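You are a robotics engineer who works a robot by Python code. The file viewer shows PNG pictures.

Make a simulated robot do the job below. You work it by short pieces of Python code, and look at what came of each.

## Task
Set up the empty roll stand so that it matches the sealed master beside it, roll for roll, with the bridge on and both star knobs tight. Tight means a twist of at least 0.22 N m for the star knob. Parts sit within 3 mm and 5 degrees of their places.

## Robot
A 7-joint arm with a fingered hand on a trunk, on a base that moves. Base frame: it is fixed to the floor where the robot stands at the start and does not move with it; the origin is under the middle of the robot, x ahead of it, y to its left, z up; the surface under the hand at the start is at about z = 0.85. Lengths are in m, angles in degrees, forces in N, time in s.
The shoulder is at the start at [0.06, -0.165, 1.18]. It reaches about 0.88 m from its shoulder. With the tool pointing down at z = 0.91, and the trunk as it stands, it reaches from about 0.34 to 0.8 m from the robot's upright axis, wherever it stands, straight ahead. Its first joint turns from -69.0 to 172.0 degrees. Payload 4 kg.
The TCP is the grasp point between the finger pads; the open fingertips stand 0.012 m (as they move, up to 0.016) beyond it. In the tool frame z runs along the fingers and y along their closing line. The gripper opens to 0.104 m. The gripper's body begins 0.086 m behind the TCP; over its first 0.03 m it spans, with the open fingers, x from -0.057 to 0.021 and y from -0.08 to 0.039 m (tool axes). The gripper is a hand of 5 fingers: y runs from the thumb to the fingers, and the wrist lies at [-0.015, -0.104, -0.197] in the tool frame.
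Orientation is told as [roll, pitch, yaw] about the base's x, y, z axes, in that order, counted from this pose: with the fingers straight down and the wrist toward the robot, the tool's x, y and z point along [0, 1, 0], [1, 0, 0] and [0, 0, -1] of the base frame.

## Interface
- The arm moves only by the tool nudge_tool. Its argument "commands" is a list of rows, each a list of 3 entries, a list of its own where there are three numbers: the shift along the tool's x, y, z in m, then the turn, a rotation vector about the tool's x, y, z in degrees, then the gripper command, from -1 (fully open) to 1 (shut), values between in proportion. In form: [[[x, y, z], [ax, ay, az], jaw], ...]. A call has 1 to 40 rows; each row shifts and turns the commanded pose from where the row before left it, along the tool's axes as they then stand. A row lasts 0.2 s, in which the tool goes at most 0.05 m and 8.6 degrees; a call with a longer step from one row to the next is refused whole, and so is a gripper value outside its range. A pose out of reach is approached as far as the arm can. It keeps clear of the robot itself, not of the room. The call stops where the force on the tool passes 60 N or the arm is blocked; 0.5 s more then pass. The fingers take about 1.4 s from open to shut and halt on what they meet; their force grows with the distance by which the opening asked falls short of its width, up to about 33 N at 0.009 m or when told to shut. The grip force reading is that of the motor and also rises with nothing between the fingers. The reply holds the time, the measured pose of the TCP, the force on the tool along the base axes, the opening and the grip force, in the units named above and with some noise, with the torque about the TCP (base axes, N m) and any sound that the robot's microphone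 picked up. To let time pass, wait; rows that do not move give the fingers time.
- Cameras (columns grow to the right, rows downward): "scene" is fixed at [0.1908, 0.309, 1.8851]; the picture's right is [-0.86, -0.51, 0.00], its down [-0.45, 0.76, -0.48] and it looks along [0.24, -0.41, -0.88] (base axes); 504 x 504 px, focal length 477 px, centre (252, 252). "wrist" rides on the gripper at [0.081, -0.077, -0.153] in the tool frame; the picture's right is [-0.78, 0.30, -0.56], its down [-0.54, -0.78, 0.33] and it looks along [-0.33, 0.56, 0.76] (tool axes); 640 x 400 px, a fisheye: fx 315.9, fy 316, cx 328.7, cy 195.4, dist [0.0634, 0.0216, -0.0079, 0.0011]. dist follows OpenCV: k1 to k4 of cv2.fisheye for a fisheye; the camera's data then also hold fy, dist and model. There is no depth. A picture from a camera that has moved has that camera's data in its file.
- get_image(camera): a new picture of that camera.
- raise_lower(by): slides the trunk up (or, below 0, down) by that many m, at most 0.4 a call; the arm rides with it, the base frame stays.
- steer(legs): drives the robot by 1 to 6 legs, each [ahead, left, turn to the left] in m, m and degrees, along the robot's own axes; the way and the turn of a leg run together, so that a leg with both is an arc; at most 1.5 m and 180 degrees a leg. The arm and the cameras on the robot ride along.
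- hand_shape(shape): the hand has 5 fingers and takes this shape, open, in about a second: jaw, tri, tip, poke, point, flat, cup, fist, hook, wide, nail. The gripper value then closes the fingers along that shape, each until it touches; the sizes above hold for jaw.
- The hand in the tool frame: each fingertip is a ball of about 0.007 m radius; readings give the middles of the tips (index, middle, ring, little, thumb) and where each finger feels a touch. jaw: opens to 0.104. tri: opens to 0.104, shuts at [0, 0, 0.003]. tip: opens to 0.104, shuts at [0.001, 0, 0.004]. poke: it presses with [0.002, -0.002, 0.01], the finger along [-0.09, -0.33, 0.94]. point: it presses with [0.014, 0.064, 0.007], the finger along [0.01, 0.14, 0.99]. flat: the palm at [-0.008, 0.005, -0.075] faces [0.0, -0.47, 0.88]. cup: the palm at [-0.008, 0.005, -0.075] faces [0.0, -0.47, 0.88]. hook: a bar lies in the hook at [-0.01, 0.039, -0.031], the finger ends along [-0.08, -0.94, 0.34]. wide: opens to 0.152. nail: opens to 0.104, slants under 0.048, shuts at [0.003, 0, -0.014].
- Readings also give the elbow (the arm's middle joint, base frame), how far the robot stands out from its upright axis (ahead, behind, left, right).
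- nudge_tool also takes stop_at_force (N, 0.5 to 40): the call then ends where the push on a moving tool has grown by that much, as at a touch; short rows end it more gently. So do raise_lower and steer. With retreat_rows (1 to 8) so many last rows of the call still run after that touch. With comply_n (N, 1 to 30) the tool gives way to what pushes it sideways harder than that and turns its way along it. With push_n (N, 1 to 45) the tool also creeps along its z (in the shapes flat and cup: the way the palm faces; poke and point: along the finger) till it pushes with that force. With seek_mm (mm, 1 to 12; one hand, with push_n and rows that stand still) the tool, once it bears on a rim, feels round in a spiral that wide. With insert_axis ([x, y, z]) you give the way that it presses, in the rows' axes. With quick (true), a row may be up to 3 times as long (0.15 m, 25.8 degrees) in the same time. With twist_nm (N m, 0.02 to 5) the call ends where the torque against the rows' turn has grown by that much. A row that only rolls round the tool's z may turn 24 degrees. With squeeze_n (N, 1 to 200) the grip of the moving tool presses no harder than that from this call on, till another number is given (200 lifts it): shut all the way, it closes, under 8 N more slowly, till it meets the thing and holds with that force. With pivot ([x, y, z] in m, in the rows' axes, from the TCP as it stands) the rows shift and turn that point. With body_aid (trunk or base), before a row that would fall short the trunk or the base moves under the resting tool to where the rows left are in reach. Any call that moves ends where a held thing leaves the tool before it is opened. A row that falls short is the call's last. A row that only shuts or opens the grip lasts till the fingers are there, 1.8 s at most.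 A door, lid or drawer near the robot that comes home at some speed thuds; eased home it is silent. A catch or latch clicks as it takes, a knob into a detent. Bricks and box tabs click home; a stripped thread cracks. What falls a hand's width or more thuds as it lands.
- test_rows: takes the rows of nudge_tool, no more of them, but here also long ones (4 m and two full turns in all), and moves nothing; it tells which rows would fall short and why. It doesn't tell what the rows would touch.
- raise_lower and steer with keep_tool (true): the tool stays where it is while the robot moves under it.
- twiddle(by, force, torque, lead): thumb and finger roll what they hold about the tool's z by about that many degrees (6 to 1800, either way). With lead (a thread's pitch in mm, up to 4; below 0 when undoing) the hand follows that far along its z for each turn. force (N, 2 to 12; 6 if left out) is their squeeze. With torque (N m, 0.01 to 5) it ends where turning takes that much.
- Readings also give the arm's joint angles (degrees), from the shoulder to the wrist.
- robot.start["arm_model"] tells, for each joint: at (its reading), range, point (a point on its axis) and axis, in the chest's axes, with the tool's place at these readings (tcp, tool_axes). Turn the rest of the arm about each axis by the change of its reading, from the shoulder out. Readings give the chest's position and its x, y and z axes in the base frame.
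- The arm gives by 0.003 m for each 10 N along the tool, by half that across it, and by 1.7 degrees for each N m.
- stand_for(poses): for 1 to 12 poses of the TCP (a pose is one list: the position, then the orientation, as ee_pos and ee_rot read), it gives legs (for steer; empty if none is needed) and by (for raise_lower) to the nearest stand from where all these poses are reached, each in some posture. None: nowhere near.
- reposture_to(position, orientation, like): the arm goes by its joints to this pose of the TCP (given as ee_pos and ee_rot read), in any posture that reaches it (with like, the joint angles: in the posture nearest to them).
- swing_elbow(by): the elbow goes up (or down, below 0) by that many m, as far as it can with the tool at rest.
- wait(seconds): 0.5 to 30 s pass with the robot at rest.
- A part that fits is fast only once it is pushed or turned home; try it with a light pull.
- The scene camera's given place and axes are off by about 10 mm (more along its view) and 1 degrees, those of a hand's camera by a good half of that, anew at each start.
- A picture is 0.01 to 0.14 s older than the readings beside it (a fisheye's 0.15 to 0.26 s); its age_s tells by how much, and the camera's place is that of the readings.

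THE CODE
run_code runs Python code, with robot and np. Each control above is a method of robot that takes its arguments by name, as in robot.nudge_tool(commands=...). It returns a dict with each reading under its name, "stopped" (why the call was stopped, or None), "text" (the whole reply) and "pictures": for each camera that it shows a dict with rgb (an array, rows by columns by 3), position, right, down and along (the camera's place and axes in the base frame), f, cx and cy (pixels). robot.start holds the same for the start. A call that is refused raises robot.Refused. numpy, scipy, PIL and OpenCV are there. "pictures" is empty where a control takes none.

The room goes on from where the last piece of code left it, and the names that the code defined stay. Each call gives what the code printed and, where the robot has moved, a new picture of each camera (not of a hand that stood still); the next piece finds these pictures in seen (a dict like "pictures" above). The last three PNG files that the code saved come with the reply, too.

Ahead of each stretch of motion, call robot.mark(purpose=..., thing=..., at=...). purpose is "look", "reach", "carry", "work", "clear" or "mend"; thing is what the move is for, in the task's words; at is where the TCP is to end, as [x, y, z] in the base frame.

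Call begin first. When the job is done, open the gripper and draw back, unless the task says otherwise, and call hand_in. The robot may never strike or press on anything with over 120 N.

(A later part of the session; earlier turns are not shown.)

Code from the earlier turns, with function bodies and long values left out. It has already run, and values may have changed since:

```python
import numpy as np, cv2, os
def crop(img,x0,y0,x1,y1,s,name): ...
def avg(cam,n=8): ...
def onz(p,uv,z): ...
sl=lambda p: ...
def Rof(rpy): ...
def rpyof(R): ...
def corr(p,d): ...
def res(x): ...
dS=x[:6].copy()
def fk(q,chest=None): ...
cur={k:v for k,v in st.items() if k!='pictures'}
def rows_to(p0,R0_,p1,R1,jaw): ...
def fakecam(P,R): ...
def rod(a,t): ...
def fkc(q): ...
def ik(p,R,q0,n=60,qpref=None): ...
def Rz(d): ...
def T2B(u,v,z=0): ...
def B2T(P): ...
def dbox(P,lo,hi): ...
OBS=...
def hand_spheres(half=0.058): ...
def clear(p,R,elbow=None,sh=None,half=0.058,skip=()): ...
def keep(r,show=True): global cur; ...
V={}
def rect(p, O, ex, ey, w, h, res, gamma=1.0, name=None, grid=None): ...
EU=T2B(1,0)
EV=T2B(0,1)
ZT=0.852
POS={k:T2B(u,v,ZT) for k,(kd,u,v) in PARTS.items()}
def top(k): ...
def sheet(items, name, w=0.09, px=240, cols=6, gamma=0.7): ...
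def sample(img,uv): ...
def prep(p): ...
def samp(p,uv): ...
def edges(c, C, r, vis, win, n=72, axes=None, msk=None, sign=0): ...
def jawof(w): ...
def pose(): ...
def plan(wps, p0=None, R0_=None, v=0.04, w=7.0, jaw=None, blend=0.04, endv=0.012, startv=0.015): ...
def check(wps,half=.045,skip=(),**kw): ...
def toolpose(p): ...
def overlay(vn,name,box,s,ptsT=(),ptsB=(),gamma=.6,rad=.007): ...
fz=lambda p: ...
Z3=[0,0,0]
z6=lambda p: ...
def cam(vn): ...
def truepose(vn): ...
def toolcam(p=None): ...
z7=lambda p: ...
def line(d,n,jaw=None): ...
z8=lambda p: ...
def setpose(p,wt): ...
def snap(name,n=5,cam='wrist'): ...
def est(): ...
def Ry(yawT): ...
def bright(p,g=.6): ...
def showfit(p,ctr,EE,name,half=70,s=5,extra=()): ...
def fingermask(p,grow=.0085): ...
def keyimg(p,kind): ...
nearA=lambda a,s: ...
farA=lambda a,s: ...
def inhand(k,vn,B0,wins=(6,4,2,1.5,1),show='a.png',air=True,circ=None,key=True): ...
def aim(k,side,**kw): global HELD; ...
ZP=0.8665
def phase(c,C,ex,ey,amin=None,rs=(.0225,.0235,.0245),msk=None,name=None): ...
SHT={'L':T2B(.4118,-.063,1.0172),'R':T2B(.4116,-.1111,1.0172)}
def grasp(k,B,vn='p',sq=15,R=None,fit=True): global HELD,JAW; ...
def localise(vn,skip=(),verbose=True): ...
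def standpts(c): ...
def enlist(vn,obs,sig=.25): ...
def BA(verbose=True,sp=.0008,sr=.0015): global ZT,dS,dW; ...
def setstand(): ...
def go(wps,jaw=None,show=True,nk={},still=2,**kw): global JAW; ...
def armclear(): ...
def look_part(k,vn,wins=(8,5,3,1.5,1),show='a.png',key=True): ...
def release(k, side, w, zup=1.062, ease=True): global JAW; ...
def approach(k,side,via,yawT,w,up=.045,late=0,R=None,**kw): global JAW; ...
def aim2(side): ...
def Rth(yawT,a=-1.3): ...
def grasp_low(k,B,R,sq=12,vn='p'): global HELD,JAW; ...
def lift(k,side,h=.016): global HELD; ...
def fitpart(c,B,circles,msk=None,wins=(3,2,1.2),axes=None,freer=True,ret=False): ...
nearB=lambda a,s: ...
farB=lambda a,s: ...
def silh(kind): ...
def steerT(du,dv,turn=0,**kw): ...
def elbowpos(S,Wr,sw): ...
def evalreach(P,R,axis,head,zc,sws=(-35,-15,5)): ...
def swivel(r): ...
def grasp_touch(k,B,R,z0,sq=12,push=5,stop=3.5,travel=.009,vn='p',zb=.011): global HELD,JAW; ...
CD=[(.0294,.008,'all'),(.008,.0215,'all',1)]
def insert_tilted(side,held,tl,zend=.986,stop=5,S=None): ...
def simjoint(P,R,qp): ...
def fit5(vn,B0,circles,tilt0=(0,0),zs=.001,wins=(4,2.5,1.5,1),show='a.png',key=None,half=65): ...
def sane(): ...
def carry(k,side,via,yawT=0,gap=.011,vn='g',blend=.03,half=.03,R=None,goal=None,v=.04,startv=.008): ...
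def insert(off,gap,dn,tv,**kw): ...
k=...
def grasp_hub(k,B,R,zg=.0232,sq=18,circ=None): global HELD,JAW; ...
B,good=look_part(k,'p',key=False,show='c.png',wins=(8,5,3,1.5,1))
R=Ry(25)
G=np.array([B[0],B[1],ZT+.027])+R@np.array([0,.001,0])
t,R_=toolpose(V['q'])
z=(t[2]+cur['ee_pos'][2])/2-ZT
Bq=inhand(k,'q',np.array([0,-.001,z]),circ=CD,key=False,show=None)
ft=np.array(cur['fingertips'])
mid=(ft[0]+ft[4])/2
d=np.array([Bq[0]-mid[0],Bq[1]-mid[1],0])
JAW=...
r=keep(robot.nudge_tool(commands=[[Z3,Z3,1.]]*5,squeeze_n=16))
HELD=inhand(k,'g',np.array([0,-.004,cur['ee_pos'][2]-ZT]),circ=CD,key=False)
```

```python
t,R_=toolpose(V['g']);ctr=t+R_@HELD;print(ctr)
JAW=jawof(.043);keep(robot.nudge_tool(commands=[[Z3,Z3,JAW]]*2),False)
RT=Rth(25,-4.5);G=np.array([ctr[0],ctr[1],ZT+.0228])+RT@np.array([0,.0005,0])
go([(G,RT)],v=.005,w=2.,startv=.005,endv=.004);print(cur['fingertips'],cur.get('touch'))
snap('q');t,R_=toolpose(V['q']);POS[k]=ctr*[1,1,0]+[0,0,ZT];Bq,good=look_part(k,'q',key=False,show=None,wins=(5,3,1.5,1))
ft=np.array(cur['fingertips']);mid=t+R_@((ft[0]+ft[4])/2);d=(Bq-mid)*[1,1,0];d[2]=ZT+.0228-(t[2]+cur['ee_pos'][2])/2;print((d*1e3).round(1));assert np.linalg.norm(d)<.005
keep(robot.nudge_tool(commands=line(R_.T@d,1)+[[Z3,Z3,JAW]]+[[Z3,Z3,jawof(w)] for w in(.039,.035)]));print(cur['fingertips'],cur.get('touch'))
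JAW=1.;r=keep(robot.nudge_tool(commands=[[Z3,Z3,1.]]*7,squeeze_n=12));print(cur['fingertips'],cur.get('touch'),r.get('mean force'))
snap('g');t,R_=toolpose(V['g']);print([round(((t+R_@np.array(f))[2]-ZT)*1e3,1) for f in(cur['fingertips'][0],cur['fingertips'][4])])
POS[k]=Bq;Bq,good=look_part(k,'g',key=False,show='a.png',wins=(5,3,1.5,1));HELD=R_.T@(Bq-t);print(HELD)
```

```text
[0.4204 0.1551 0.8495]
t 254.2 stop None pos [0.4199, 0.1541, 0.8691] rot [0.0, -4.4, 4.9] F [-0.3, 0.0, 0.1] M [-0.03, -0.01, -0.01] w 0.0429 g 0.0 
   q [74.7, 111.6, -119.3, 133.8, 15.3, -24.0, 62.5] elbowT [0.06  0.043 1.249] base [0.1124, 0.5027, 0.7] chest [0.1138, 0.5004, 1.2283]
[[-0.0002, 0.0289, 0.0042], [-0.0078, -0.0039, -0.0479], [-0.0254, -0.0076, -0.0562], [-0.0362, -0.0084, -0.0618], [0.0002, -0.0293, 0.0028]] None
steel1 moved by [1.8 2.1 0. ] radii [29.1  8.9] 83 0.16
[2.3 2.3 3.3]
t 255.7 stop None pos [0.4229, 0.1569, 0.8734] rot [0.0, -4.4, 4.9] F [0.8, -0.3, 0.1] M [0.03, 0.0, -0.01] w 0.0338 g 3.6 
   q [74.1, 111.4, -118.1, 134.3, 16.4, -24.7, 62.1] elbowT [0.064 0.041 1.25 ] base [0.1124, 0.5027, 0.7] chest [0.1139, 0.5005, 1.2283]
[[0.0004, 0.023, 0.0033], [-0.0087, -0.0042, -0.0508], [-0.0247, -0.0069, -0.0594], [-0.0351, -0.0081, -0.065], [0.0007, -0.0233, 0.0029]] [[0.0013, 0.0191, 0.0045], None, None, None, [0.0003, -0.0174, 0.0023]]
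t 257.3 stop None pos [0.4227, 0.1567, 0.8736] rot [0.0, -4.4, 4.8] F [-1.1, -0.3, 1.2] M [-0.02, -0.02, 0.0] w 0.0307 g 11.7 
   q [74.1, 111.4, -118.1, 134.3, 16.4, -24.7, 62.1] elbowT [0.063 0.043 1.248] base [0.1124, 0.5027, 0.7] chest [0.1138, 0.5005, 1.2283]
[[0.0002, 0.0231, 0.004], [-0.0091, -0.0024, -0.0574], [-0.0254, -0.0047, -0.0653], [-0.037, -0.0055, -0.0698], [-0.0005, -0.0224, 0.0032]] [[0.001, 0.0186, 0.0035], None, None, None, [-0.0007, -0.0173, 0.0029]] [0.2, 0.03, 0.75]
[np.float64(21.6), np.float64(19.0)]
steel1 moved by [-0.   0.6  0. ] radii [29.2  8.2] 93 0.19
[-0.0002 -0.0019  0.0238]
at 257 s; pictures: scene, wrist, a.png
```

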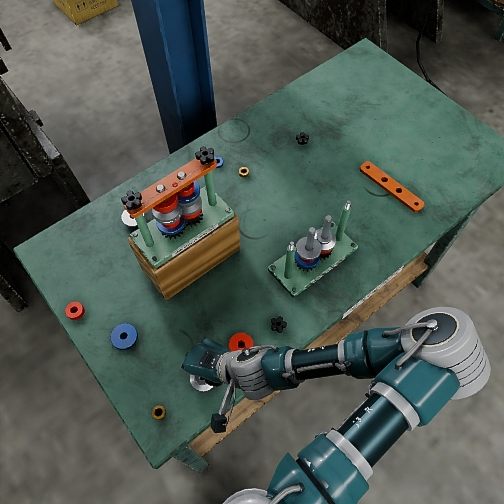

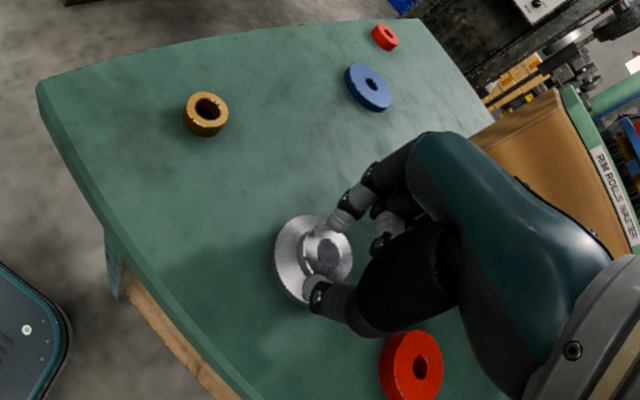

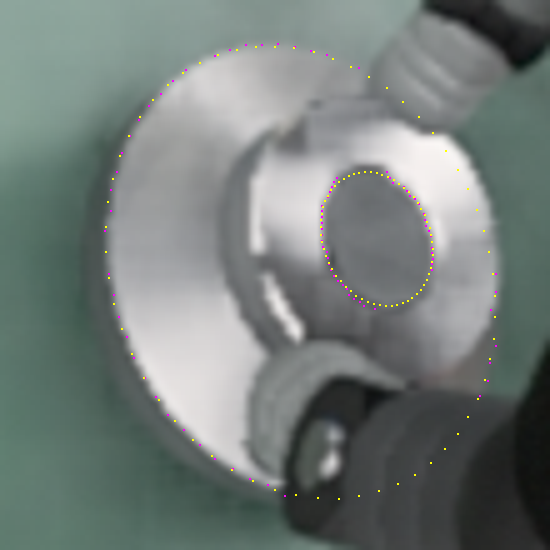

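```python
dn=R_.T@[0,0,-1.];JAW=jawof(.037)
keep(robot.nudge_tool(commands=[[Z3,Z3,JAW]]+line(dn*.0021,1)+[[Z3,Z3,JAW]]),False);print(cur['ee_pos'],cur['fingertips'],cur.get('touch'))
JAW=1.;r=keep(robot.nudge_tool(commands=[[Z3,Z3,1.]]*6,squeeze_n=12));print(cur['fingertips'],cur.get('touch'),r.get('mean force'))
snap('g');t,R_=toolpose(V['g']);hs=[round(float((t+R_@np.array(f))[2]-ZT)*1e3,1) for f in(cur['fingertips'][0],cur['fingertips'][4])];print(hs)
Bq,good=look_part(k,'g',key=False,show=None,wins=(5,3,1.5,1));HELD=R_.T@(Bq-t);print(HELD)
if cur['grasp_force']>10.5 and max(hs)<20.6:
    r=keep(robot.nudge_tool(commands=line(-dn*.004,1)+line(-dn*.012,2)+[[Z3,Z3,1.]]*3));print(r['fingertips'],r.get('touch'),r.get('mean force'));snap('g')
    HELD,tl=fit5('g',HELD,CD,tilt0=(np.radians(4.4),0))
```

```text
[0.4231, 0.1567, 0.8718] [[0.0003, 0.0249, 0.0041], [-0.0088, -0.0016, -0.0568], [-0.0252, -0.0043, -0.0641], [-0.038, -0.0047, -0.0693], [-0.0003, -0.0246, 0.0026]] [[0.001, 0.0197, 0.0038], None, None, None, [-0.0024, -0.0233, 0.0098]]
t 260.4 stop None pos [0.4214, 0.1562, 0.8731] rot [0.0, -4.3, 4.7] F [-1.8, -0.3, 6.0] M [-0.02, 0.15, -0.03] w 0.0235 g 0.1 
   q [74.0, 111.3, -118.1, 134.2, 16.5, -24.7, 62.1] elbowT [0.065 0.042 1.248] base [0.1123, 0.5027, 0.7] chest [0.1115, 0.4999, 1.2299]
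[[-0.0004, 0.0285, 0.0051], [-0.0088, -0.0025, -0.0468], [-0.0253, -0.0066, -0.0543], [-0.0347, -0.0087, -0.0618], [-0.0011, -0.0195, 0.0048]] [[-0.0006, 0.024, 0.0034], None, None, None, [-0.0032, -0.0196, 0.0118]] [-1.68, 0.23, 3.74]
[20.7, 17.4]
steel1 moved by [4.1 1.3 0. ] radii [29.4  8.4] 77 0.28
[-0.0011  0.0035  0.024 ]
at 260 s; pictures: scene, wrist
```

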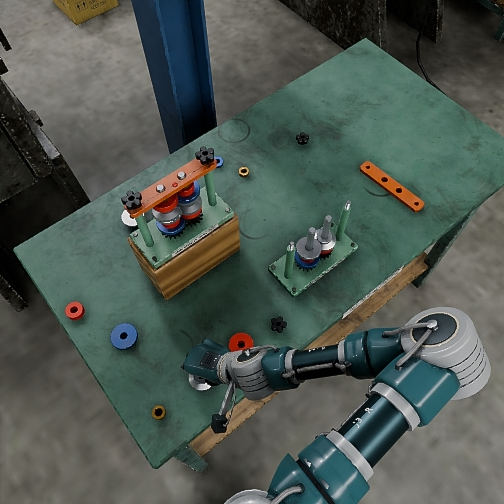

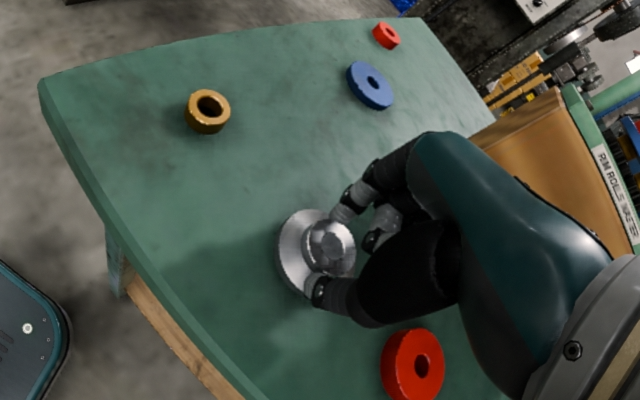

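```python
JAW=jawof(.043);keep(robot.nudge_tool(commands=[[Z3,Z3,JAW]]*3),False);print(cur['ee_pos'],cur['fingertips'],cur.get('touch'))
snap('q');t,R_=toolpose(V['q']);POS[k]=Bq;Bq,good=look_part(k,'q',key=False,show=None,wins=(5,3,1.5,1));t[2]=(t[2]+cur['ee_pos'][2])/2
RT=Rth(25,-2.6);G=np.array([Bq[0],Bq[1],ZT+.0231])+RT@np.array([0,.0003,0]);print(((G-t)*1e3).round(1));assert np.linalg.norm(G-t)<.009
rows=rows_to(t,Rof(cur['ee_rot']),G,RT,JAW)+[[Z3,Z3,JAW]]*2+[[Z3,Z3,jawof(w)] for w in(.039,.035)]
keep(robot.nudge_tool(commands=rows));print(cur['fingertips'],cur.get('touch'))
def hubclean():
    tc_=cur.get('touch') or [None]*5
    return all(tc_[i] is None or tc_[i][2]-cur['fingertips'][i][2]<.002 for i in(0,4))
if hubclean():
    JAW=1.;r=keep(robot.nudge_tool(commands=[[Z3,Z3,1.]]*5,squeeze_n=12));print(cur['fingertips'],cur.get('touch'),r.get('mean force'))
snap('g');t,R_=toolpose(V['g']);hs=[round(float((t+R_@np.array(f))[2]-ZT)*1e3,1) for f in(cur['fingertips'][0],cur['fingertips'][4])];print(hs)
POS[k]=Bq;Bq,good=look_part(k,'g',key=False,show=None,wins=(5,3,1.5,1));HELD=R_.T@(Bq-t);print(HELD)
if cur['grasp_force']>10.5 and hubclean():
    dn=R_.T@[0,0,-1.];robot.mark(purpose='carry',thing='steel cone roll, wide side down, onto the left shaft',at=[float(a) for a in SHT['L']-[0,0,.025]])
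    r=keep(robot.nudge_tool(commands=line(-dn*.004,1)+line(-dn*.012,2)+[[Z3,Z3,1.]]*3));print(r['fingertips'],r.get('touch'),r.get('mean force'));snap('g')
    HELD,tl=fit5('g',HELD,CD,tilt0=(np.radians(2.6),0))
```

```text
[0.4227, 0.1578, 0.8738] [[-0.0004, 0.0281, 0.0038], [-0.0088, -0.0025, -0.0468], [-0.0248, -0.0068, -0.0562], [-0.0347, -0.0087, -0.0618], [-0.0004, -0.0296, 0.0026]] [[-0.0014, 0.0225, 0.0039], None, None, None, None]
steel1 moved by [0.8 1.  0. ] radii [29.4  8.3] 98 0.23
[ 6.3 -1.1 -1. ]
t 265.0 stop None pos [0.4292, 0.1556, 0.8714] rot [0.0, -3.5, 5.2] F [-0.2, 0.3, 2.4] M [0.01, 0.04, -0.01] w 0.0348 g 2.5 
   q [72.8, 109.5, -116.3, 133.1, 18.6, -25.0, 61.2] elbowT [0.075 0.04  1.25 ] base [0.1124, 0.5027, 0.7] chest [0.1145, 0.5007, 1.2295]
[[0.0012, 0.0227, 0.0041], [-0.0082, -0.0028, -0.0526], [-0.0249, -0.0073, -0.0597], [-0.0361, -0.0077, -0.0665], [0.0008, -0.0263, 0.0022]] [[0.0002, 0.0182, 0.0049], None, None, None, [-0.0025, -0.0254, 0.0097]]
[18.6, 17.5]
steel1 moved by [ 1.6 -0.2  0. ] radii [29.5  7.8] 66 0.17
[ 0.0006 -0.001   0.0213]
at 265 s; pictures: scene, wrist
```

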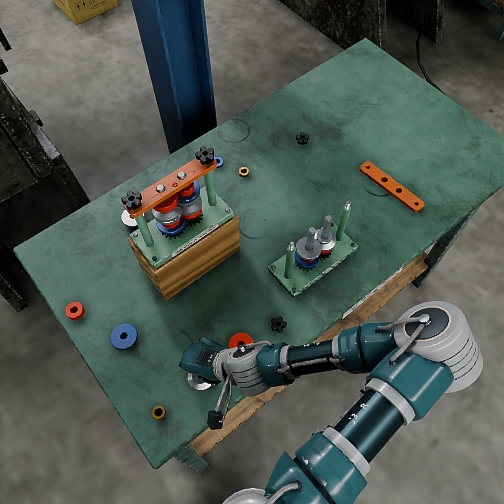

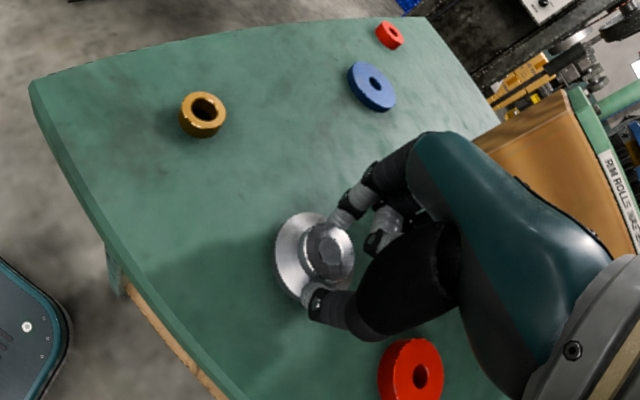

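```python
JAW=jawof(.035);dn=R_.T@[0,0,-1.]
keep(robot.nudge_tool(commands=[[[float(a) for a in -dn*.0019],[.7,0,0],JAW]]+[[Z3,Z3,JAW]]*2));print(cur['fingertips'],cur.get('touch'))
if hubclean():
    JAW=1.;r=keep(robot.nudge_tool(commands=[[Z3,Z3,1.]]*5,squeeze_n=12));print(cur['fingertips'],cur.get('touch'),r.get('mean force'))
snap('g');t,R_=toolpose(V['g']);hs=[round(float((t+R_@np.array(f))[2]-ZT)*1e3,1) for f in(cur['fingertips'][0],cur['fingertips'][4])];print(hs)
POS[k]=Bq;Bq,good=look_part(k,'g',key=False,show=None,wins=(5,3,1.5,1));HELD=R_.T@(Bq-t);print(HELD)
if cur['grasp_force']>10.5 and hubclean():
    dn=R_.T@[0,0,-1.];robot.mark(purpose='carry',thing='steel cone roll, wide side down, onto the left shaft',at=[float(a) for a in SHT['L']-[0,0,.025]])
    r=keep(robot.nudge_tool(commands=line(-dn*.004,1)+line(-dn*.012,2)+[[Z3,Z3,1.]]*3));print(r['fingertips'],r.get('touch'),r.get('mean force'));snap('g')
    HELD,tl=fit5('g',HELD,CD,tilt0=(np.radians(2.6),0))
```

```text
t 266.2 stop None pos [0.43, 0.1559, 0.8701] rot [0.1, -2.4, 5.2] F [0.9, 1.1, 0.8] M [0.01, 0.06, -0.01] w 0.0337 g 1.0 
   q [70.9, 109.1, -113.9, 133.2, 21.7, -25.5, 59.4] elbowT [0.075 0.04  1.251] base [0.1124, 0.5027, 0.7] chest [0.1148, 0.5008, 1.2295]
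[[-0.0002, 0.0241, 0.0042], [-0.0073, -0.0043, -0.0518], [-0.0249, -0.0073, -0.0597], [-0.036, -0.0072, -0.0651], [0.0005, -0.0245, 0.0035]] [[-0.0006, 0.0179, 0.0043], None, None, None, [-0.0013, -0.022, 0.0083]]
[18.0, 16.7]
steel1 moved by [-1.1  1.7  0. ] radii [28.8  8.2] 91 0.25
[ 0.0018 -0.0015  0.0212]
at 266 s; pictures: scene, wrist
```

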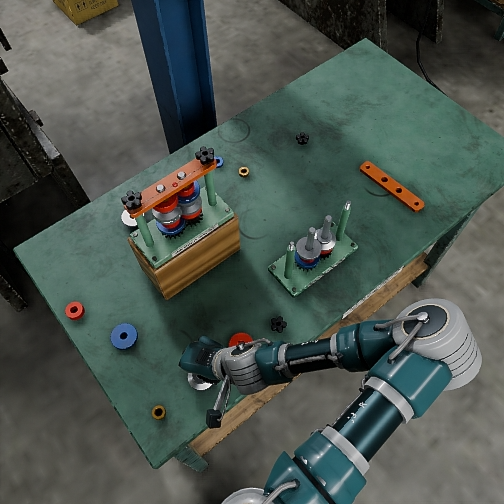

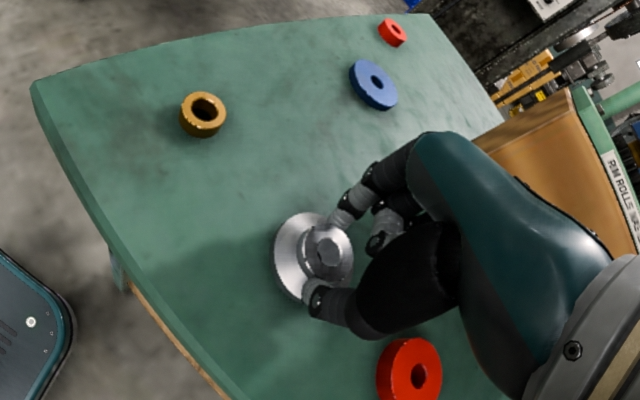

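```python
dn=R_.T@[0,0,-1.]
keep(robot.nudge_tool(commands=line(-dn*.001,1)+[[Z3,Z3,JAW]]*2));print(cur['fingertips'],cur.get('touch'))
if hubclean():
    JAW=1.;r=keep(robot.nudge_tool(commands=[[Z3,Z3,1.]]*5,squeeze_n=12));print(cur['fingertips'],cur.get('touch'),r.get('mean force'))
snap('g');t,R_=toolpose(V['g']);hs=[round(float((t+R_@np.array(f))[2]-ZT)*1e3,1) for f in(cur['fingertips'][0],cur['fingertips'][4])];print(hs)
HELD,tl=fit5('g',np.array([0,-.001,.023]),CD,tilt0=(np.radians(2.4),0),zs=.003,show='c.png')
if cur['grasp_force']>10.5 and hubclean():
    dn=R_.T@[0,0,-1.];robot.mark(purpose='carry',thing='steel cone roll, wide side down, onto the left shaft',at=[float(a) for a in SHT['L']-[0,0,.025]])
    r=keep(robot.nudge_tool(commands=line(-dn*.004,1)+line(-dn*.012,2)+[[Z3,Z3,1.]]*3));print(r['fingertips'],r.get('touch'),r.get('mean force'));snap('g')
    HELD,tl=fit5('g',HELD,CD,tilt0=tl,zs=.003)
```

```text
t 267.1 stop None pos [0.4287, 0.156, 0.8718] rot [0.1, -2.4, 5.2] F [-0.2, -0.1, 0.1] M [0.01, -0.01, -0.01] w 0.0344 g 0.7 
   q [70.8, 109.3, -113.7, 133.2, 21.8, -25.5, 59.3] elbowT [0.076 0.041 1.252] base [0.1124, 0.5027, 0.7] chest [0.1149, 0.5006, 1.2295]
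[[-0.0002, 0.0241, 0.0042], [-0.0076, -0.0035, -0.0487], [-0.0249, -0.0071, -0.0563], [-0.035, -0.0079, -0.063], [-0.0007, -0.0251, 0.0036]] [[0.0001, 0.0179, 0.0043], None, None, None, None]
t 268.6 stop None pos [0.4284, 0.1561, 0.8719] rot [0.1, -2.4, 5.2] F [-0.1, -0.4, -0.6] M [0.02, 0.05, 0.04] w 0.0315 g 12.5 
   q [70.7, 109.3, -113.6, 133.3, 22.0, -25.5, 59.2] elbowT [0.076 0.041 1.252] base [0.1124, 0.5027, 0.7] chest [0.1147, 0.5006, 1.2295]
[[-0.0002, 0.0216, 0.0037], [-0.0083, -0.0027, -0.059], [-0.0244, -0.0054, -0.0649], [-0.0368, -0.006, -0.0697], [0.0007, -0.0232, 0.0031]] [[-0.0004, 0.0183, 0.0026], None, None, None, [-0.0006, -0.0174, 0.004]] [0.37, 0.18, -0.06]
[19.8, 18.5]
fit5 bottom [ 0.4 -0.7 23.7] tilt xy [ 1.6 -1.4] radii [29.3  8.1] [81, 87] cost 65.9
t 269.9 stop None pos [0.4295, 0.1562, 0.889] rot [0.1, -2.4, 5.1] F [0.8, 0.4, -3.2] M [-0.02, -0.01, 0.0] w 0.0313 g 12.0 
   q [67.9, 110.8, -108.3, 134.9, 27.0, -26.0, 55.8] elbowT [0.071 0.044 1.261] base [0.1124, 0.5027, 0.7] chest [0.115, 0.5003, 1.2295]
[[-0.0002, 0.0216, 0.0037], [-0.0083, -0.0027, -0.059], [-0.0244, -0.0054, -0.0649], [-0.037, -0.0063, -0.0701], [0.0007, -0.0232, 0.0031]] [[-0.0001, 0.0167, 0.004], None, None, None, [0.0003, -0.0169, 0.0029]] [-0.2, -0.1, -2.45]
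fit5 bottom [-0.5 -1.  23.7] tilt xy [ 1.2 -3.5] radii [29.4  8. ] [79, 91] cost 67.9
at 270 s; pictures: scene, wrist, c.png, a.png
```

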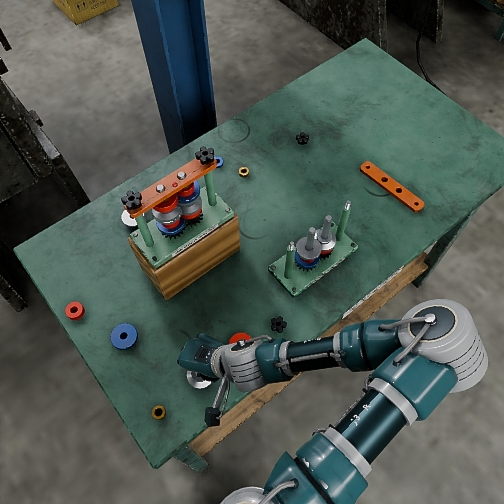

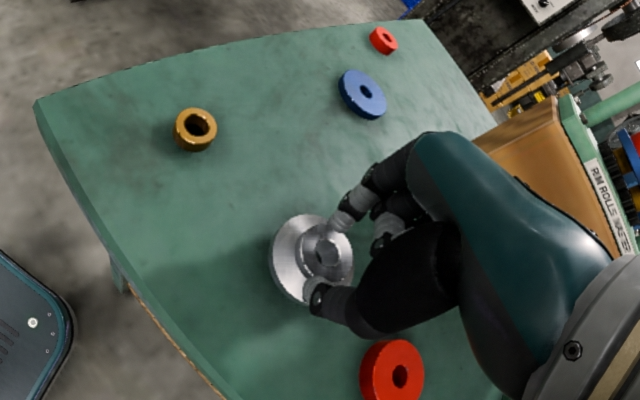

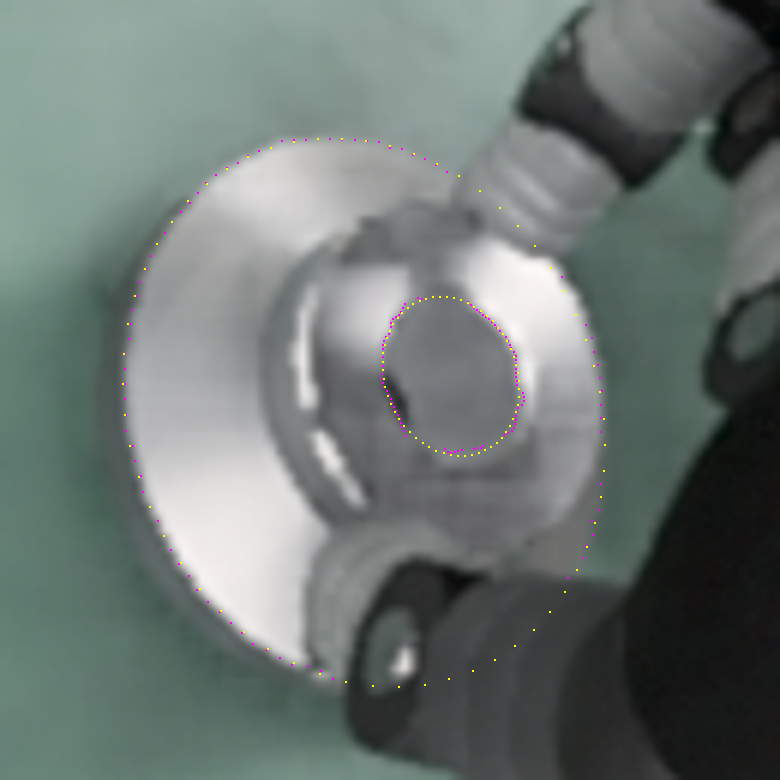

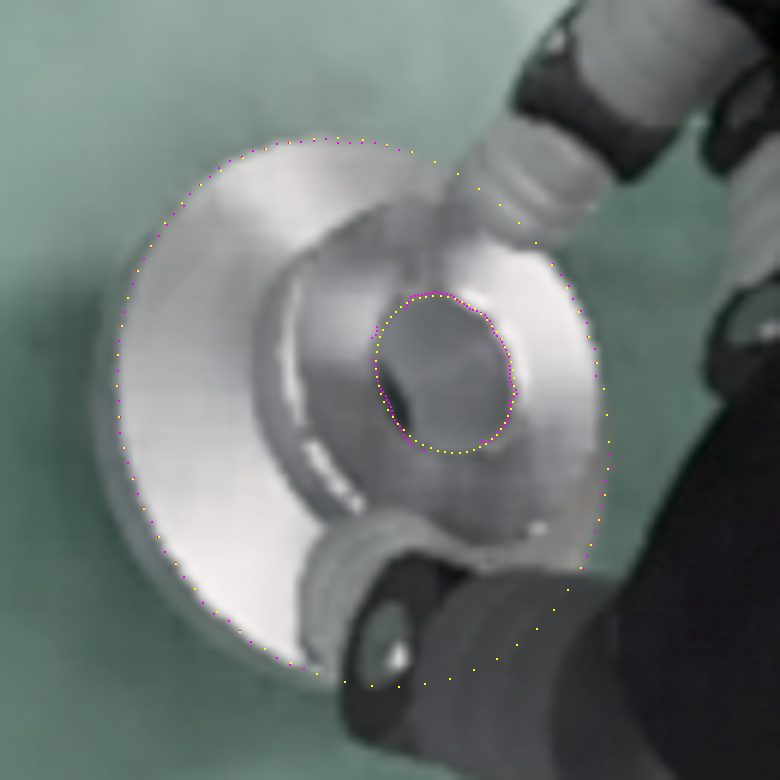

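```python
t,R_=toolpose(V['g']);RT=Rth(0,-2.2)
via=[(t+[0,0,.035],Rth(25,-2.4)),(T2B(.375,.17,1.02),Rth(15,-2.3)),(T2B(.40,.06,1.085),Rth(5,-2.2))]
if carry(k,'L',via,R=RT,blend=.05,v=.03,startv=.006):
    snap('h');localise('h');HELD,tl=fit5('h',HELD,CD,tilt0=tl,zs=.0015);A=aim2('L')
```

```text
19 rows ('stand', (0.017, 'hand')) every row is in reach
t 274.2 stop None pos [0.3645, -0.1987, 1.0542] rot [-0.4, -2.3, -19.7] F [-0.1, 0.7, -3.4] M [0.0, -0.01, 0.02] w 0.0313 g 11.6 
   q [63.1, 124.2, -80.9, 84.8, 124.1, -41.7, -29.3] elbowT [0.004 0.05  1.311] base [0.1124, 0.5027, 0.7] chest [0.1137, 0.4994, 1.2271]
[[-0.0002, 0.0216, 0.0037], [-0.0083, -0.0027, -0.059], [-0.0244, -0.0054, -0.0649], [-0.037, -0.0063, -0.0701], [0.0007, -0.0232, 0.0031]] [[0.0006, 0.0177, 0.0036], None, None, None, [-0.0001, -0.0174, 0.0037]]
localise {'m_e_postLtop': [0.1, 0.0], 'm_e_scrBL': [0.0, -0.1], 'm_e_scrFL': [-0.0, 0.0], 'e_scrFR': [-0.1, 0.0]} shift [-1.3 -0.2 -0.6]
fit5 bottom [-0.8 -0.9 24.4] tilt xy [ 0.9 -4.3] radii [29.3  8.2] [84, 98] cost 66.3
gap 9.8 offset [0.3 2.  0.1] tilt [ -0.29  -2.29 -19.73]
at 274 s; pictures: scene, wrist, a.png
```

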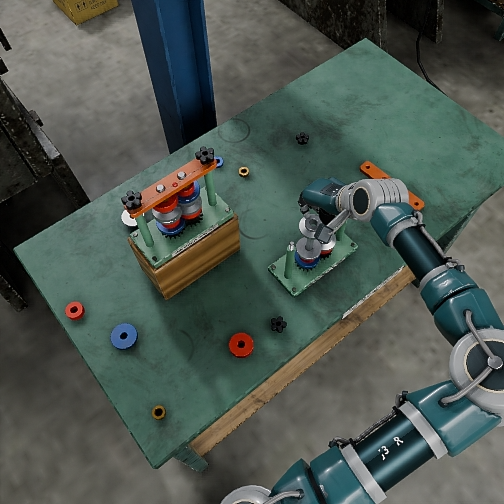

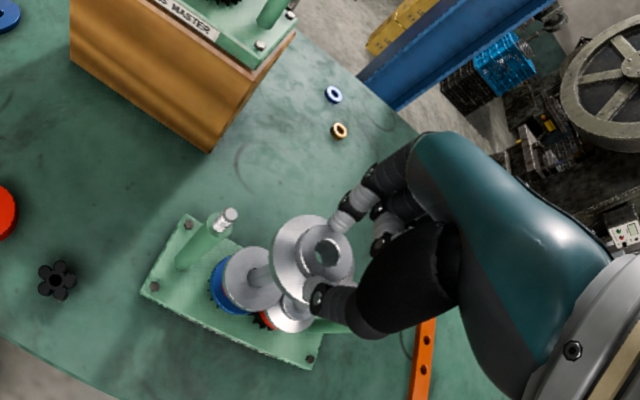

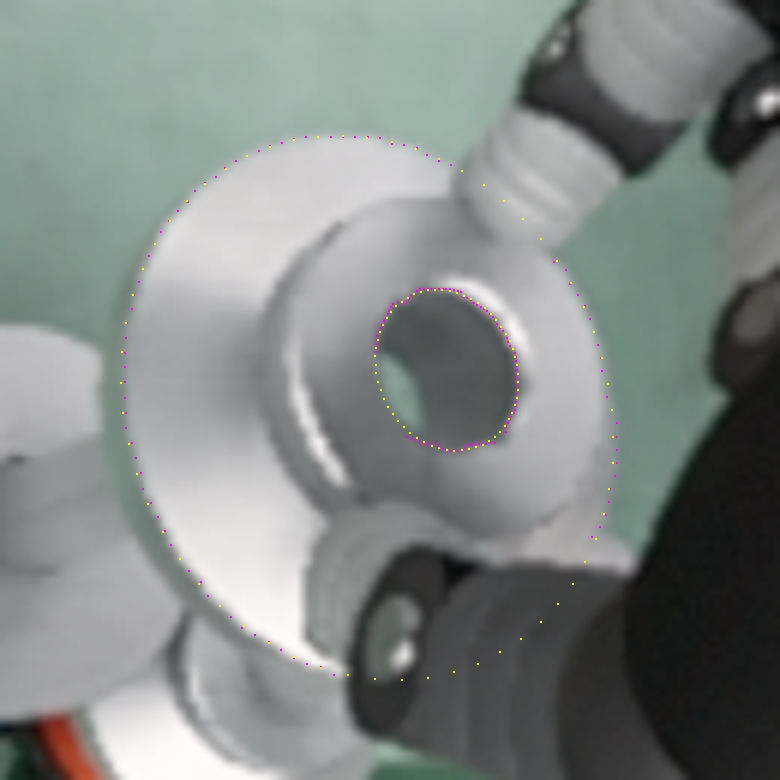

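```python
HELD=np.array([-.0005,-.001,.024])
if insert_tilted('L',HELD,np.radians([1.7,-2.5]),zend=.997):
    up=release('steel1','L',.046,zup=1.075)
    go([(up[0]*[1,1,0]+[0,0,1.045],up[1]),(up[0],Ry(0))],still=2,endv=.012,blend=.015)
    snap('r');localise('r');crop(bright(V['r']),120,170,380,380,4,'b.png')
```

```text
move [ 1.8 -1.9 -6.2] turn [ 2.8 -0.4  0. ]
t 277.4 stop None pos [0.3659, -0.2005, 0.9976] rot [2.8, -1.8, -20.1] F [-0.3, -2.4, -2.1] M [-0.02, 0.02, -0.01] w 0.0313 g 11.8 
   q [69.0, 120.6, -91.0, 81.5, 127.7, -38.6, -33.8] elbowT [0.02  0.045 1.283] base [0.1124, 0.5027, 0.7] chest [0.1115, 0.4983, 1.2266]
[[-0.0002, 0.0216, 0.0037], [-0.0083, -0.0027, -0.059], [-0.0244, -0.0054, -0.0649], [-0.037, -0.0063, -0.0701], [-0.0009, -0.0233, 0.0022]] [[-0.0003, 0.0185, 0.0042], None, None, None, [-0.0004, -0.0165, 0.003]]
released 0.047 [-0.2, -1.1, 0.4] None []
t 280.3 stop None pos [0.3662, -0.202, 1.0766] rot [-0.1, -0.1, -20.2] F [-0.7, -0.5, -0.5] M [-0.03, 0.03, 0.02] w 0.0472 g 0.1 
   q [61.0, 123.4, -76.0, 82.4, 122.5, -47.3, -26.7] elbowT [0.014 0.053 1.319] base [0.1124, 0.5027, 0.7] chest [0.1134, 0.4984, 1.2313]
localise {'m_e_postLtop': [-0.1, 0.0], 'm_e_scrBL': [0.1, 0.1], 'm_e_scrFL': [-0.1, -0.1], 'e_scrFR': [0.1, -0.1], 'shL': [0.0, 0.1]} shift [-0.3  1.2 -0.9]
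at 280 s; pictures: scene, wrist, b.png
```

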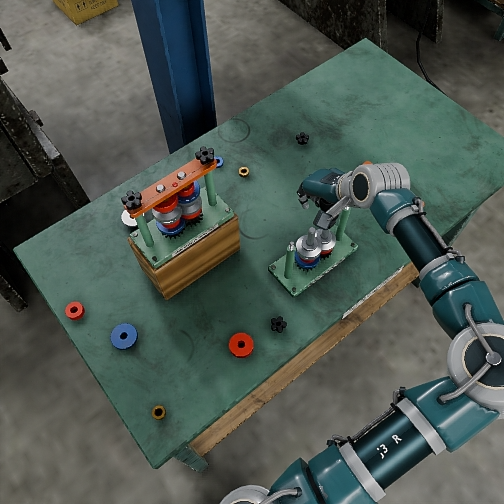

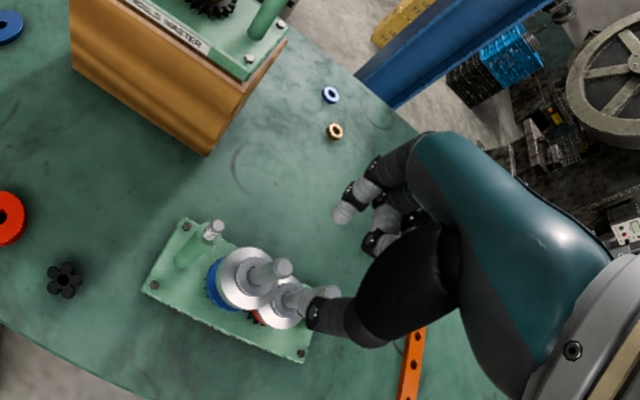

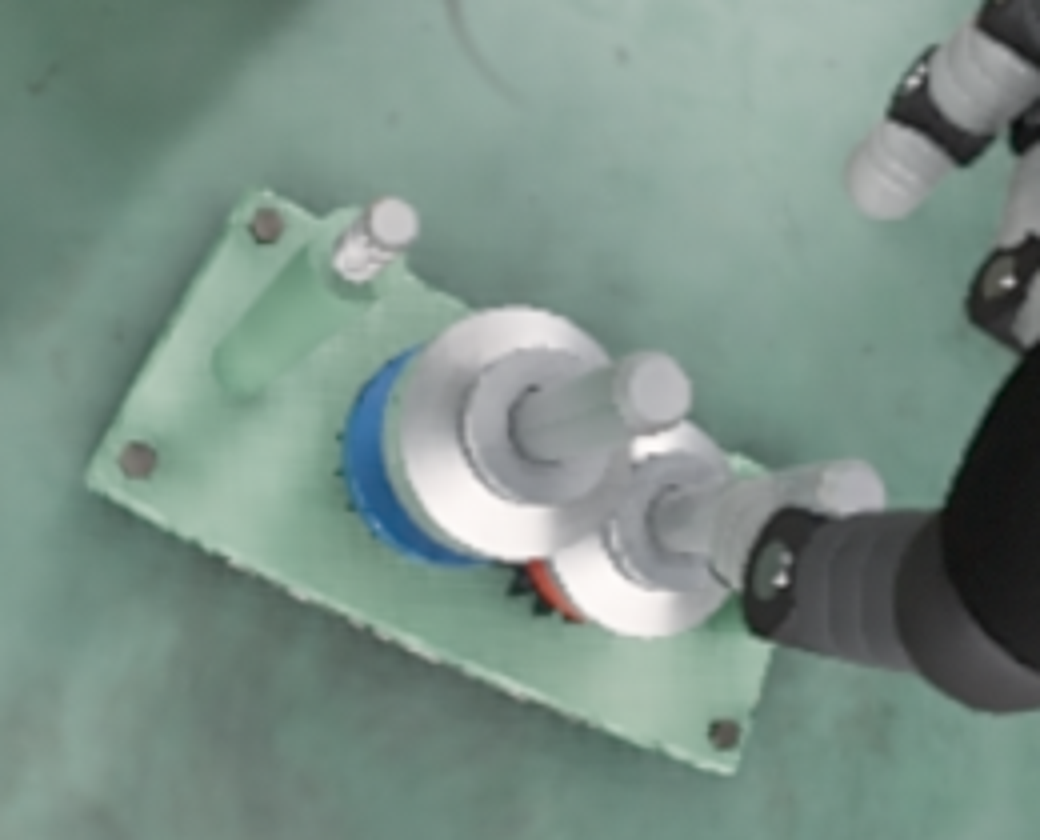

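```python
c=cam('r');Bz=SHT['L']*[1,1,0]+[0,0,ZP+.072];print('cone rim vs expected',[(B2T(o[0]-Bz)*1e3).round(1) if i==0 else o[1] for i,o in enumerate([fitpart(c,Bz,[(.0294,.008,'near')],wins=(3,2,1),freer=False)]*2)])
def basegap(au,av,h=20):
    th=np.linspace(0,2*np.pi,72);pts_=np.stack([np.sign(np.cos(th))*.14+.1*np.cos(th),np.sign(np.sin(th))*.14+.1*np.sin(th),0*th],1);pts_=np.r_[pts_,(pts_+np.roll(pts_,1,0))/2]@Rz(h).T+[au,av,0]
    return dbox(pts_,(.27,-.78,-1),(.9,.47,1)).min()
def swpred(az): return np.interp(az,[-80,-58,-42,-20,0,20],[13,10,-12,-27,-42,-55])
P=POS['white2']+[0,0,.0213];res_=[]
for au in np.arange(0,.5,.05):
  for av in np.arange(.6,1.0,.05):
    g=basegap(au,av)
    if g<.04: continue
    axb=T2B(au,av)
    for zc in(1.23,1.33):
      for yaw in(-45,-60,-75,-90):
        R=Ry(yaw);S=np.array([axb[0]+.057,axb[1]-.162,zc]);Wr=P+R@np.array([-.015,-.104,-.197]);az=np.degrees(np.arctan2(*(Wr-S)[[1,0]]));sw=swpred(az)
        L,o=evalreach(P,R,axb,0,zc,sws=(sw-15,sw,sw+20))
        if o is None or L>.645: continue
        res_.append((min(x_[1] for x_ in o),round(np.hypot(au+.066,av-.51),2),round(au,2),round(av,2),zc,yaw,L,round(az),round(g,2),min(o,key=lambda x_:x_[1])))
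res_.sort(key=lambda r_:r_[1]);bestc=-1
for r_ in res_:
    if r_[0]>bestc+.002: bestc=r_[0];print(r_)
```

```text
cone rim vs expected [array([ 0.5, -0.5,  0. ]), array([0.0294])]
(-0.037, np.float64(0.25), np.float64(0.1), np.float64(0.7), 1.23, -45, np.float64(0.605), -52, np.float64(0.05), ('mbridge', -0.037, 'fore'))
(-0.017, np.float64(0.25), np.float64(0.1), np.float64(0.7), 1.23, -60, np.float64(0.611), -50, np.float64(0.05), ('mbridge', -0.017, 'fore'))
(0.001, np.float64(0.25), np.float64(0.1), np.float64(0.7), 1.23, -75, np.float64(0.624), -47, np.float64(0.05), ('mbridge', 0.001, 'fore'))
(0.024, np.float64(0.25), np.float64(0.1), np.float64(0.7), 1.23, -90, np.float64(0.644), -46, np.float64(0.05), ('mbridge', 0.024, 'fore'))
(0.028, np.float64(0.36), np.float64(0.15), np.float64(0.8), 1.23, -75, np.float64(0.636), -58, np.float64(0.11), ('mbridge', 0.028, 'fore'))
(0.031, np.float64(0.39), np.float64(0.2), np.float64(0.8), 1.23, -90, np.float64(0.614), -59, np.float64(0.11), ('mbridge', 0.031, 'fore'))
(0.055, np.float64(0.43), np.float64(0.2), np.float64(0.85), 1.23, -90, np.float64(0.645), -62, np.float64(0.16), ('block', 0.055, 'fore'))
(0.061, np.float64(0.46), np.float64(0.25), np.float64(0.85), 1.33, -90, np.float64(0.644), -66, np.float64(0.13), ('block', 0.061, 'fore'))
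(0.07, np.float64(0.64), np.float64(0.4), np.float64(0.95), 1.33, -90, np.float64(0.639), -83, np.float64(0.2), ('block', 0.07, 'wrist'))
at 280 s; pictures: none, as the robot has not moved
```

```python
import inspect, types
names=[n for n,v in list(globals().items()) if isinstance(v,types.FunctionType)]
from PIL import Image
sc=avg('scene')
print(type(sc), sc.keys() if isinstance(sc,dict) else '')
im=sc['rgb'] if isinstance(sc,dict) else sc
Image.fromarray(np.clip(im,0,255).astype(np.uint8)).resize((1260,1260),Image.LANCZOS).save('a.png')
```

```text
<class 'dict'> dict_keys(['position', 'right', 'down', 'along', 'f', 'cx', 'cy', 'age_s', 'rgb', 'rgbf', 'r'])
at 280 s; pictures: a.png
```

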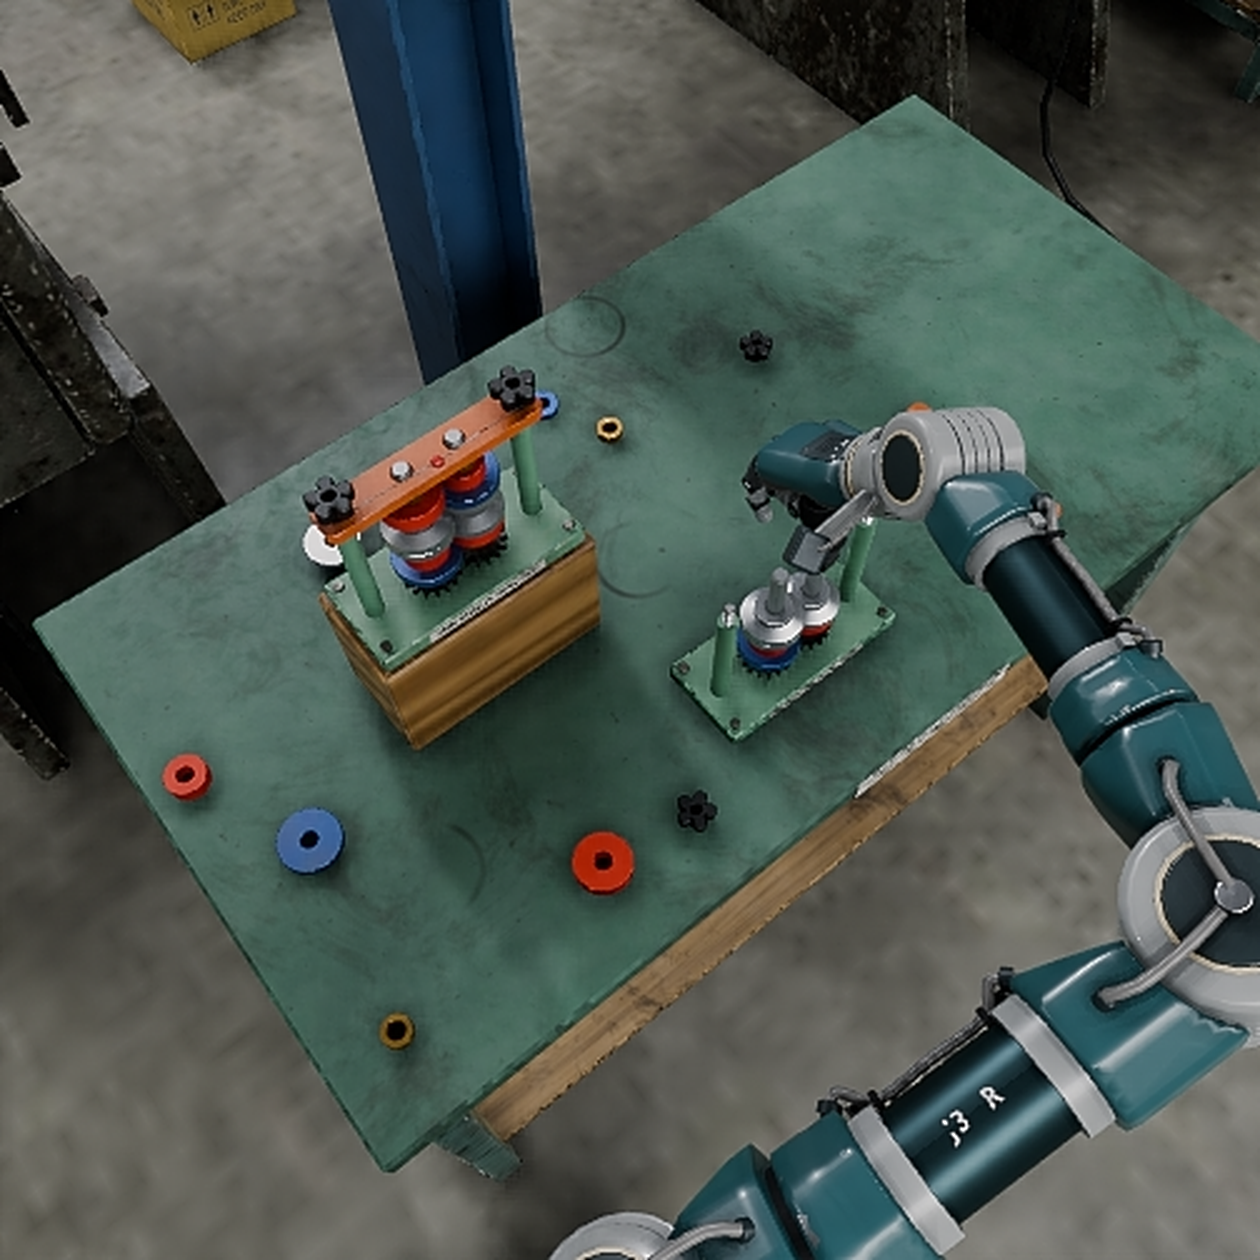

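```python
print(OBS)
V['s9']=sc
cs=corr(sc,dS) if 'dS' in globals() else sc
rect(cs,T2B(.6,.7,0),-EV,EU,1.8,1.8,.002,gamma=.6,name='a.png')
for uv in [(0,503),(0,400),(0,300),(0,200),(100,503),(200,503)]: print(uv,B2T(onz(cs,np.array(uv,float),0).ravel()).round(2))
P=POS['white2']+[0,0,.0213]
for au,av in [(.25,.85),(.3,.9),(.35,.92),(.384,.96),(.42,.96),(.35,.96),(.3,.93)]:
    for yaw in(-75,-90):
        print((au,av),yaw,'gap',round(basegap(au,av),3),evalreach(P,Ry(yaw),T2B(au,av),.7,1.22,sws=(-15,5,20,35)))
print(swivel(cur))
```

```text
{'block': ((0.543, 0.028, 0.85), (0.655, 0.258, 1.025)), 'mstack': ((0.57, 0.085, 1.02), (0.634, 0.2, 1.17)), 'mbridge': ((0.58, 0.04, 1.02), (0.624, 0.248, 1.19)), 'stand': ((0.402, -0.185, 0.85), (0.421, 0.005, 1.035)), 'stacks': ((0.38, -0.148, 0.85), (0.442, -0.036, 1.0)), 'plate': ((0.365, -0.2, 0.85), (0.46, 0.02, 0.872))}
(0, 503) [ 0.66  1.06 -0.  ]
(0, 400) [ 0.99  0.91 -0.  ]
(0, 300) [1.38 0.73 0.  ]
(0, 200) [1.87 0.51 0.  ]
(100, 503) [0.44 0.78 0.  ]
(200, 503) [0.22 0.51 0.  ]
(0.25, 0.85) -75 gap 0.128 (np.float64(0.595), [('block', 0.028, 'fore'), ('mbridge', 0.027, 'fore'), ('mbridge', 0.029, 'fore'), ('mbridge', 0.033, 'fore')])
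(0.25, 0.85) -90 gap 0.128 (np.float64(0.607), [('block', 0.042, 'fore'), ('mbridge', 0.043, 'fore'), ('mbridge', 0.044, 'fore'), ('mbridge', 0.049, 'fore')])
(0.3, 0.9) -75 gap 0.156 (np.float64(0.603), [('block', 0.033, 'fore'), ('block', 0.037, 'fore'), ('block', 0.04, 'fore'), ('mbridge', 0.044, 'fore')])
(0.3, 0.9) -90 gap 0.156 (np.float64(0.612), [('block', 0.052, 'fore'), ('block', 0.056, 'fore'), ('block', 0.06, 'fore'), ('block', 0.064, 'fore')])
(0.35, 0.92) -75 gap 0.171 (np.float64(0.594), [('block', 0.036, 'fore'), ('block', 0.039, 'fore'), ('block', 0.043, 'fore'), ('block', 0.047, 'fore')])
(0.35, 0.92) -90 gap 0.171 (np.float64(0.601), [('block', 0.055, 'fore'), ('block', 0.058, 'fore'), ('block', 0.062, 'fore'), ('block', 0.066, 'fore')])
(0.384, 0.96) -75 gap 0.211 (np.float64(0.613), [('block', 0.042, 'fore'), ('block', 0.045, 'fore'), ('block', 0.048, 'fore'), ('block', 0.051, 'fore')])
(0.384, 0.96) -90 gap 0.211 (np.float64(0.618), [('block', 0.063, 'fore'), ('block', 0.064, 'fore'), ('block', 0.067, 'fore'), ('block', 0.07, 'wrist')])
(0.42, 0.96) -75 gap 0.211 (np.float64(0.599), [('block', 0.042, 'fore'), ('block', 0.045, 'fore'), ('block', 0.048, 'fore'), ('block', 0.052, 'fore')])
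(0.42, 0.96) -90 gap 0.211 (np.float64(0.603), [('block', 0.062, 'fore'), ('block', 0.064, 'fore'), ('block', 0.067, 'fore'), ('block', 0.07, 'wrist')])
(0.35, 0.96) -75 gap 0.211 (np.float64(0.628), [('block', 0.043, 'fore'), ('block', 0.045, 'fore'), ('block', 0.048, 'fore'), ('block', 0.051, 'fore')])
(0.35, 0.96) -90 gap 0.211 (np.float64(0.634), [('block', 0.064, 'fore'), ('block', 0.066, 'fore'), ('block', 0.068, 'fore'), ('block', 0.07, 'wrist')])
(0.3, 0.93) -75 gap 0.186 (np.float64(0.627), [('block', 0.039, 'fore'), ('block', 0.041, 'fore'), ('block', 0.044, 'fore'), ('block', 0.048, 'fore')])
(0.3, 0.93) -90 gap 0.186 (np.float64(0.636), [('block', 0.06, 'fore'), ('block', 0.062, 'fore'), ('block', 0.064, 'fore'), ('block', 0.067, 'fore')])
(np.float64(0.53), -80, 5, 19)
at 280 s; pictures: a.png
```

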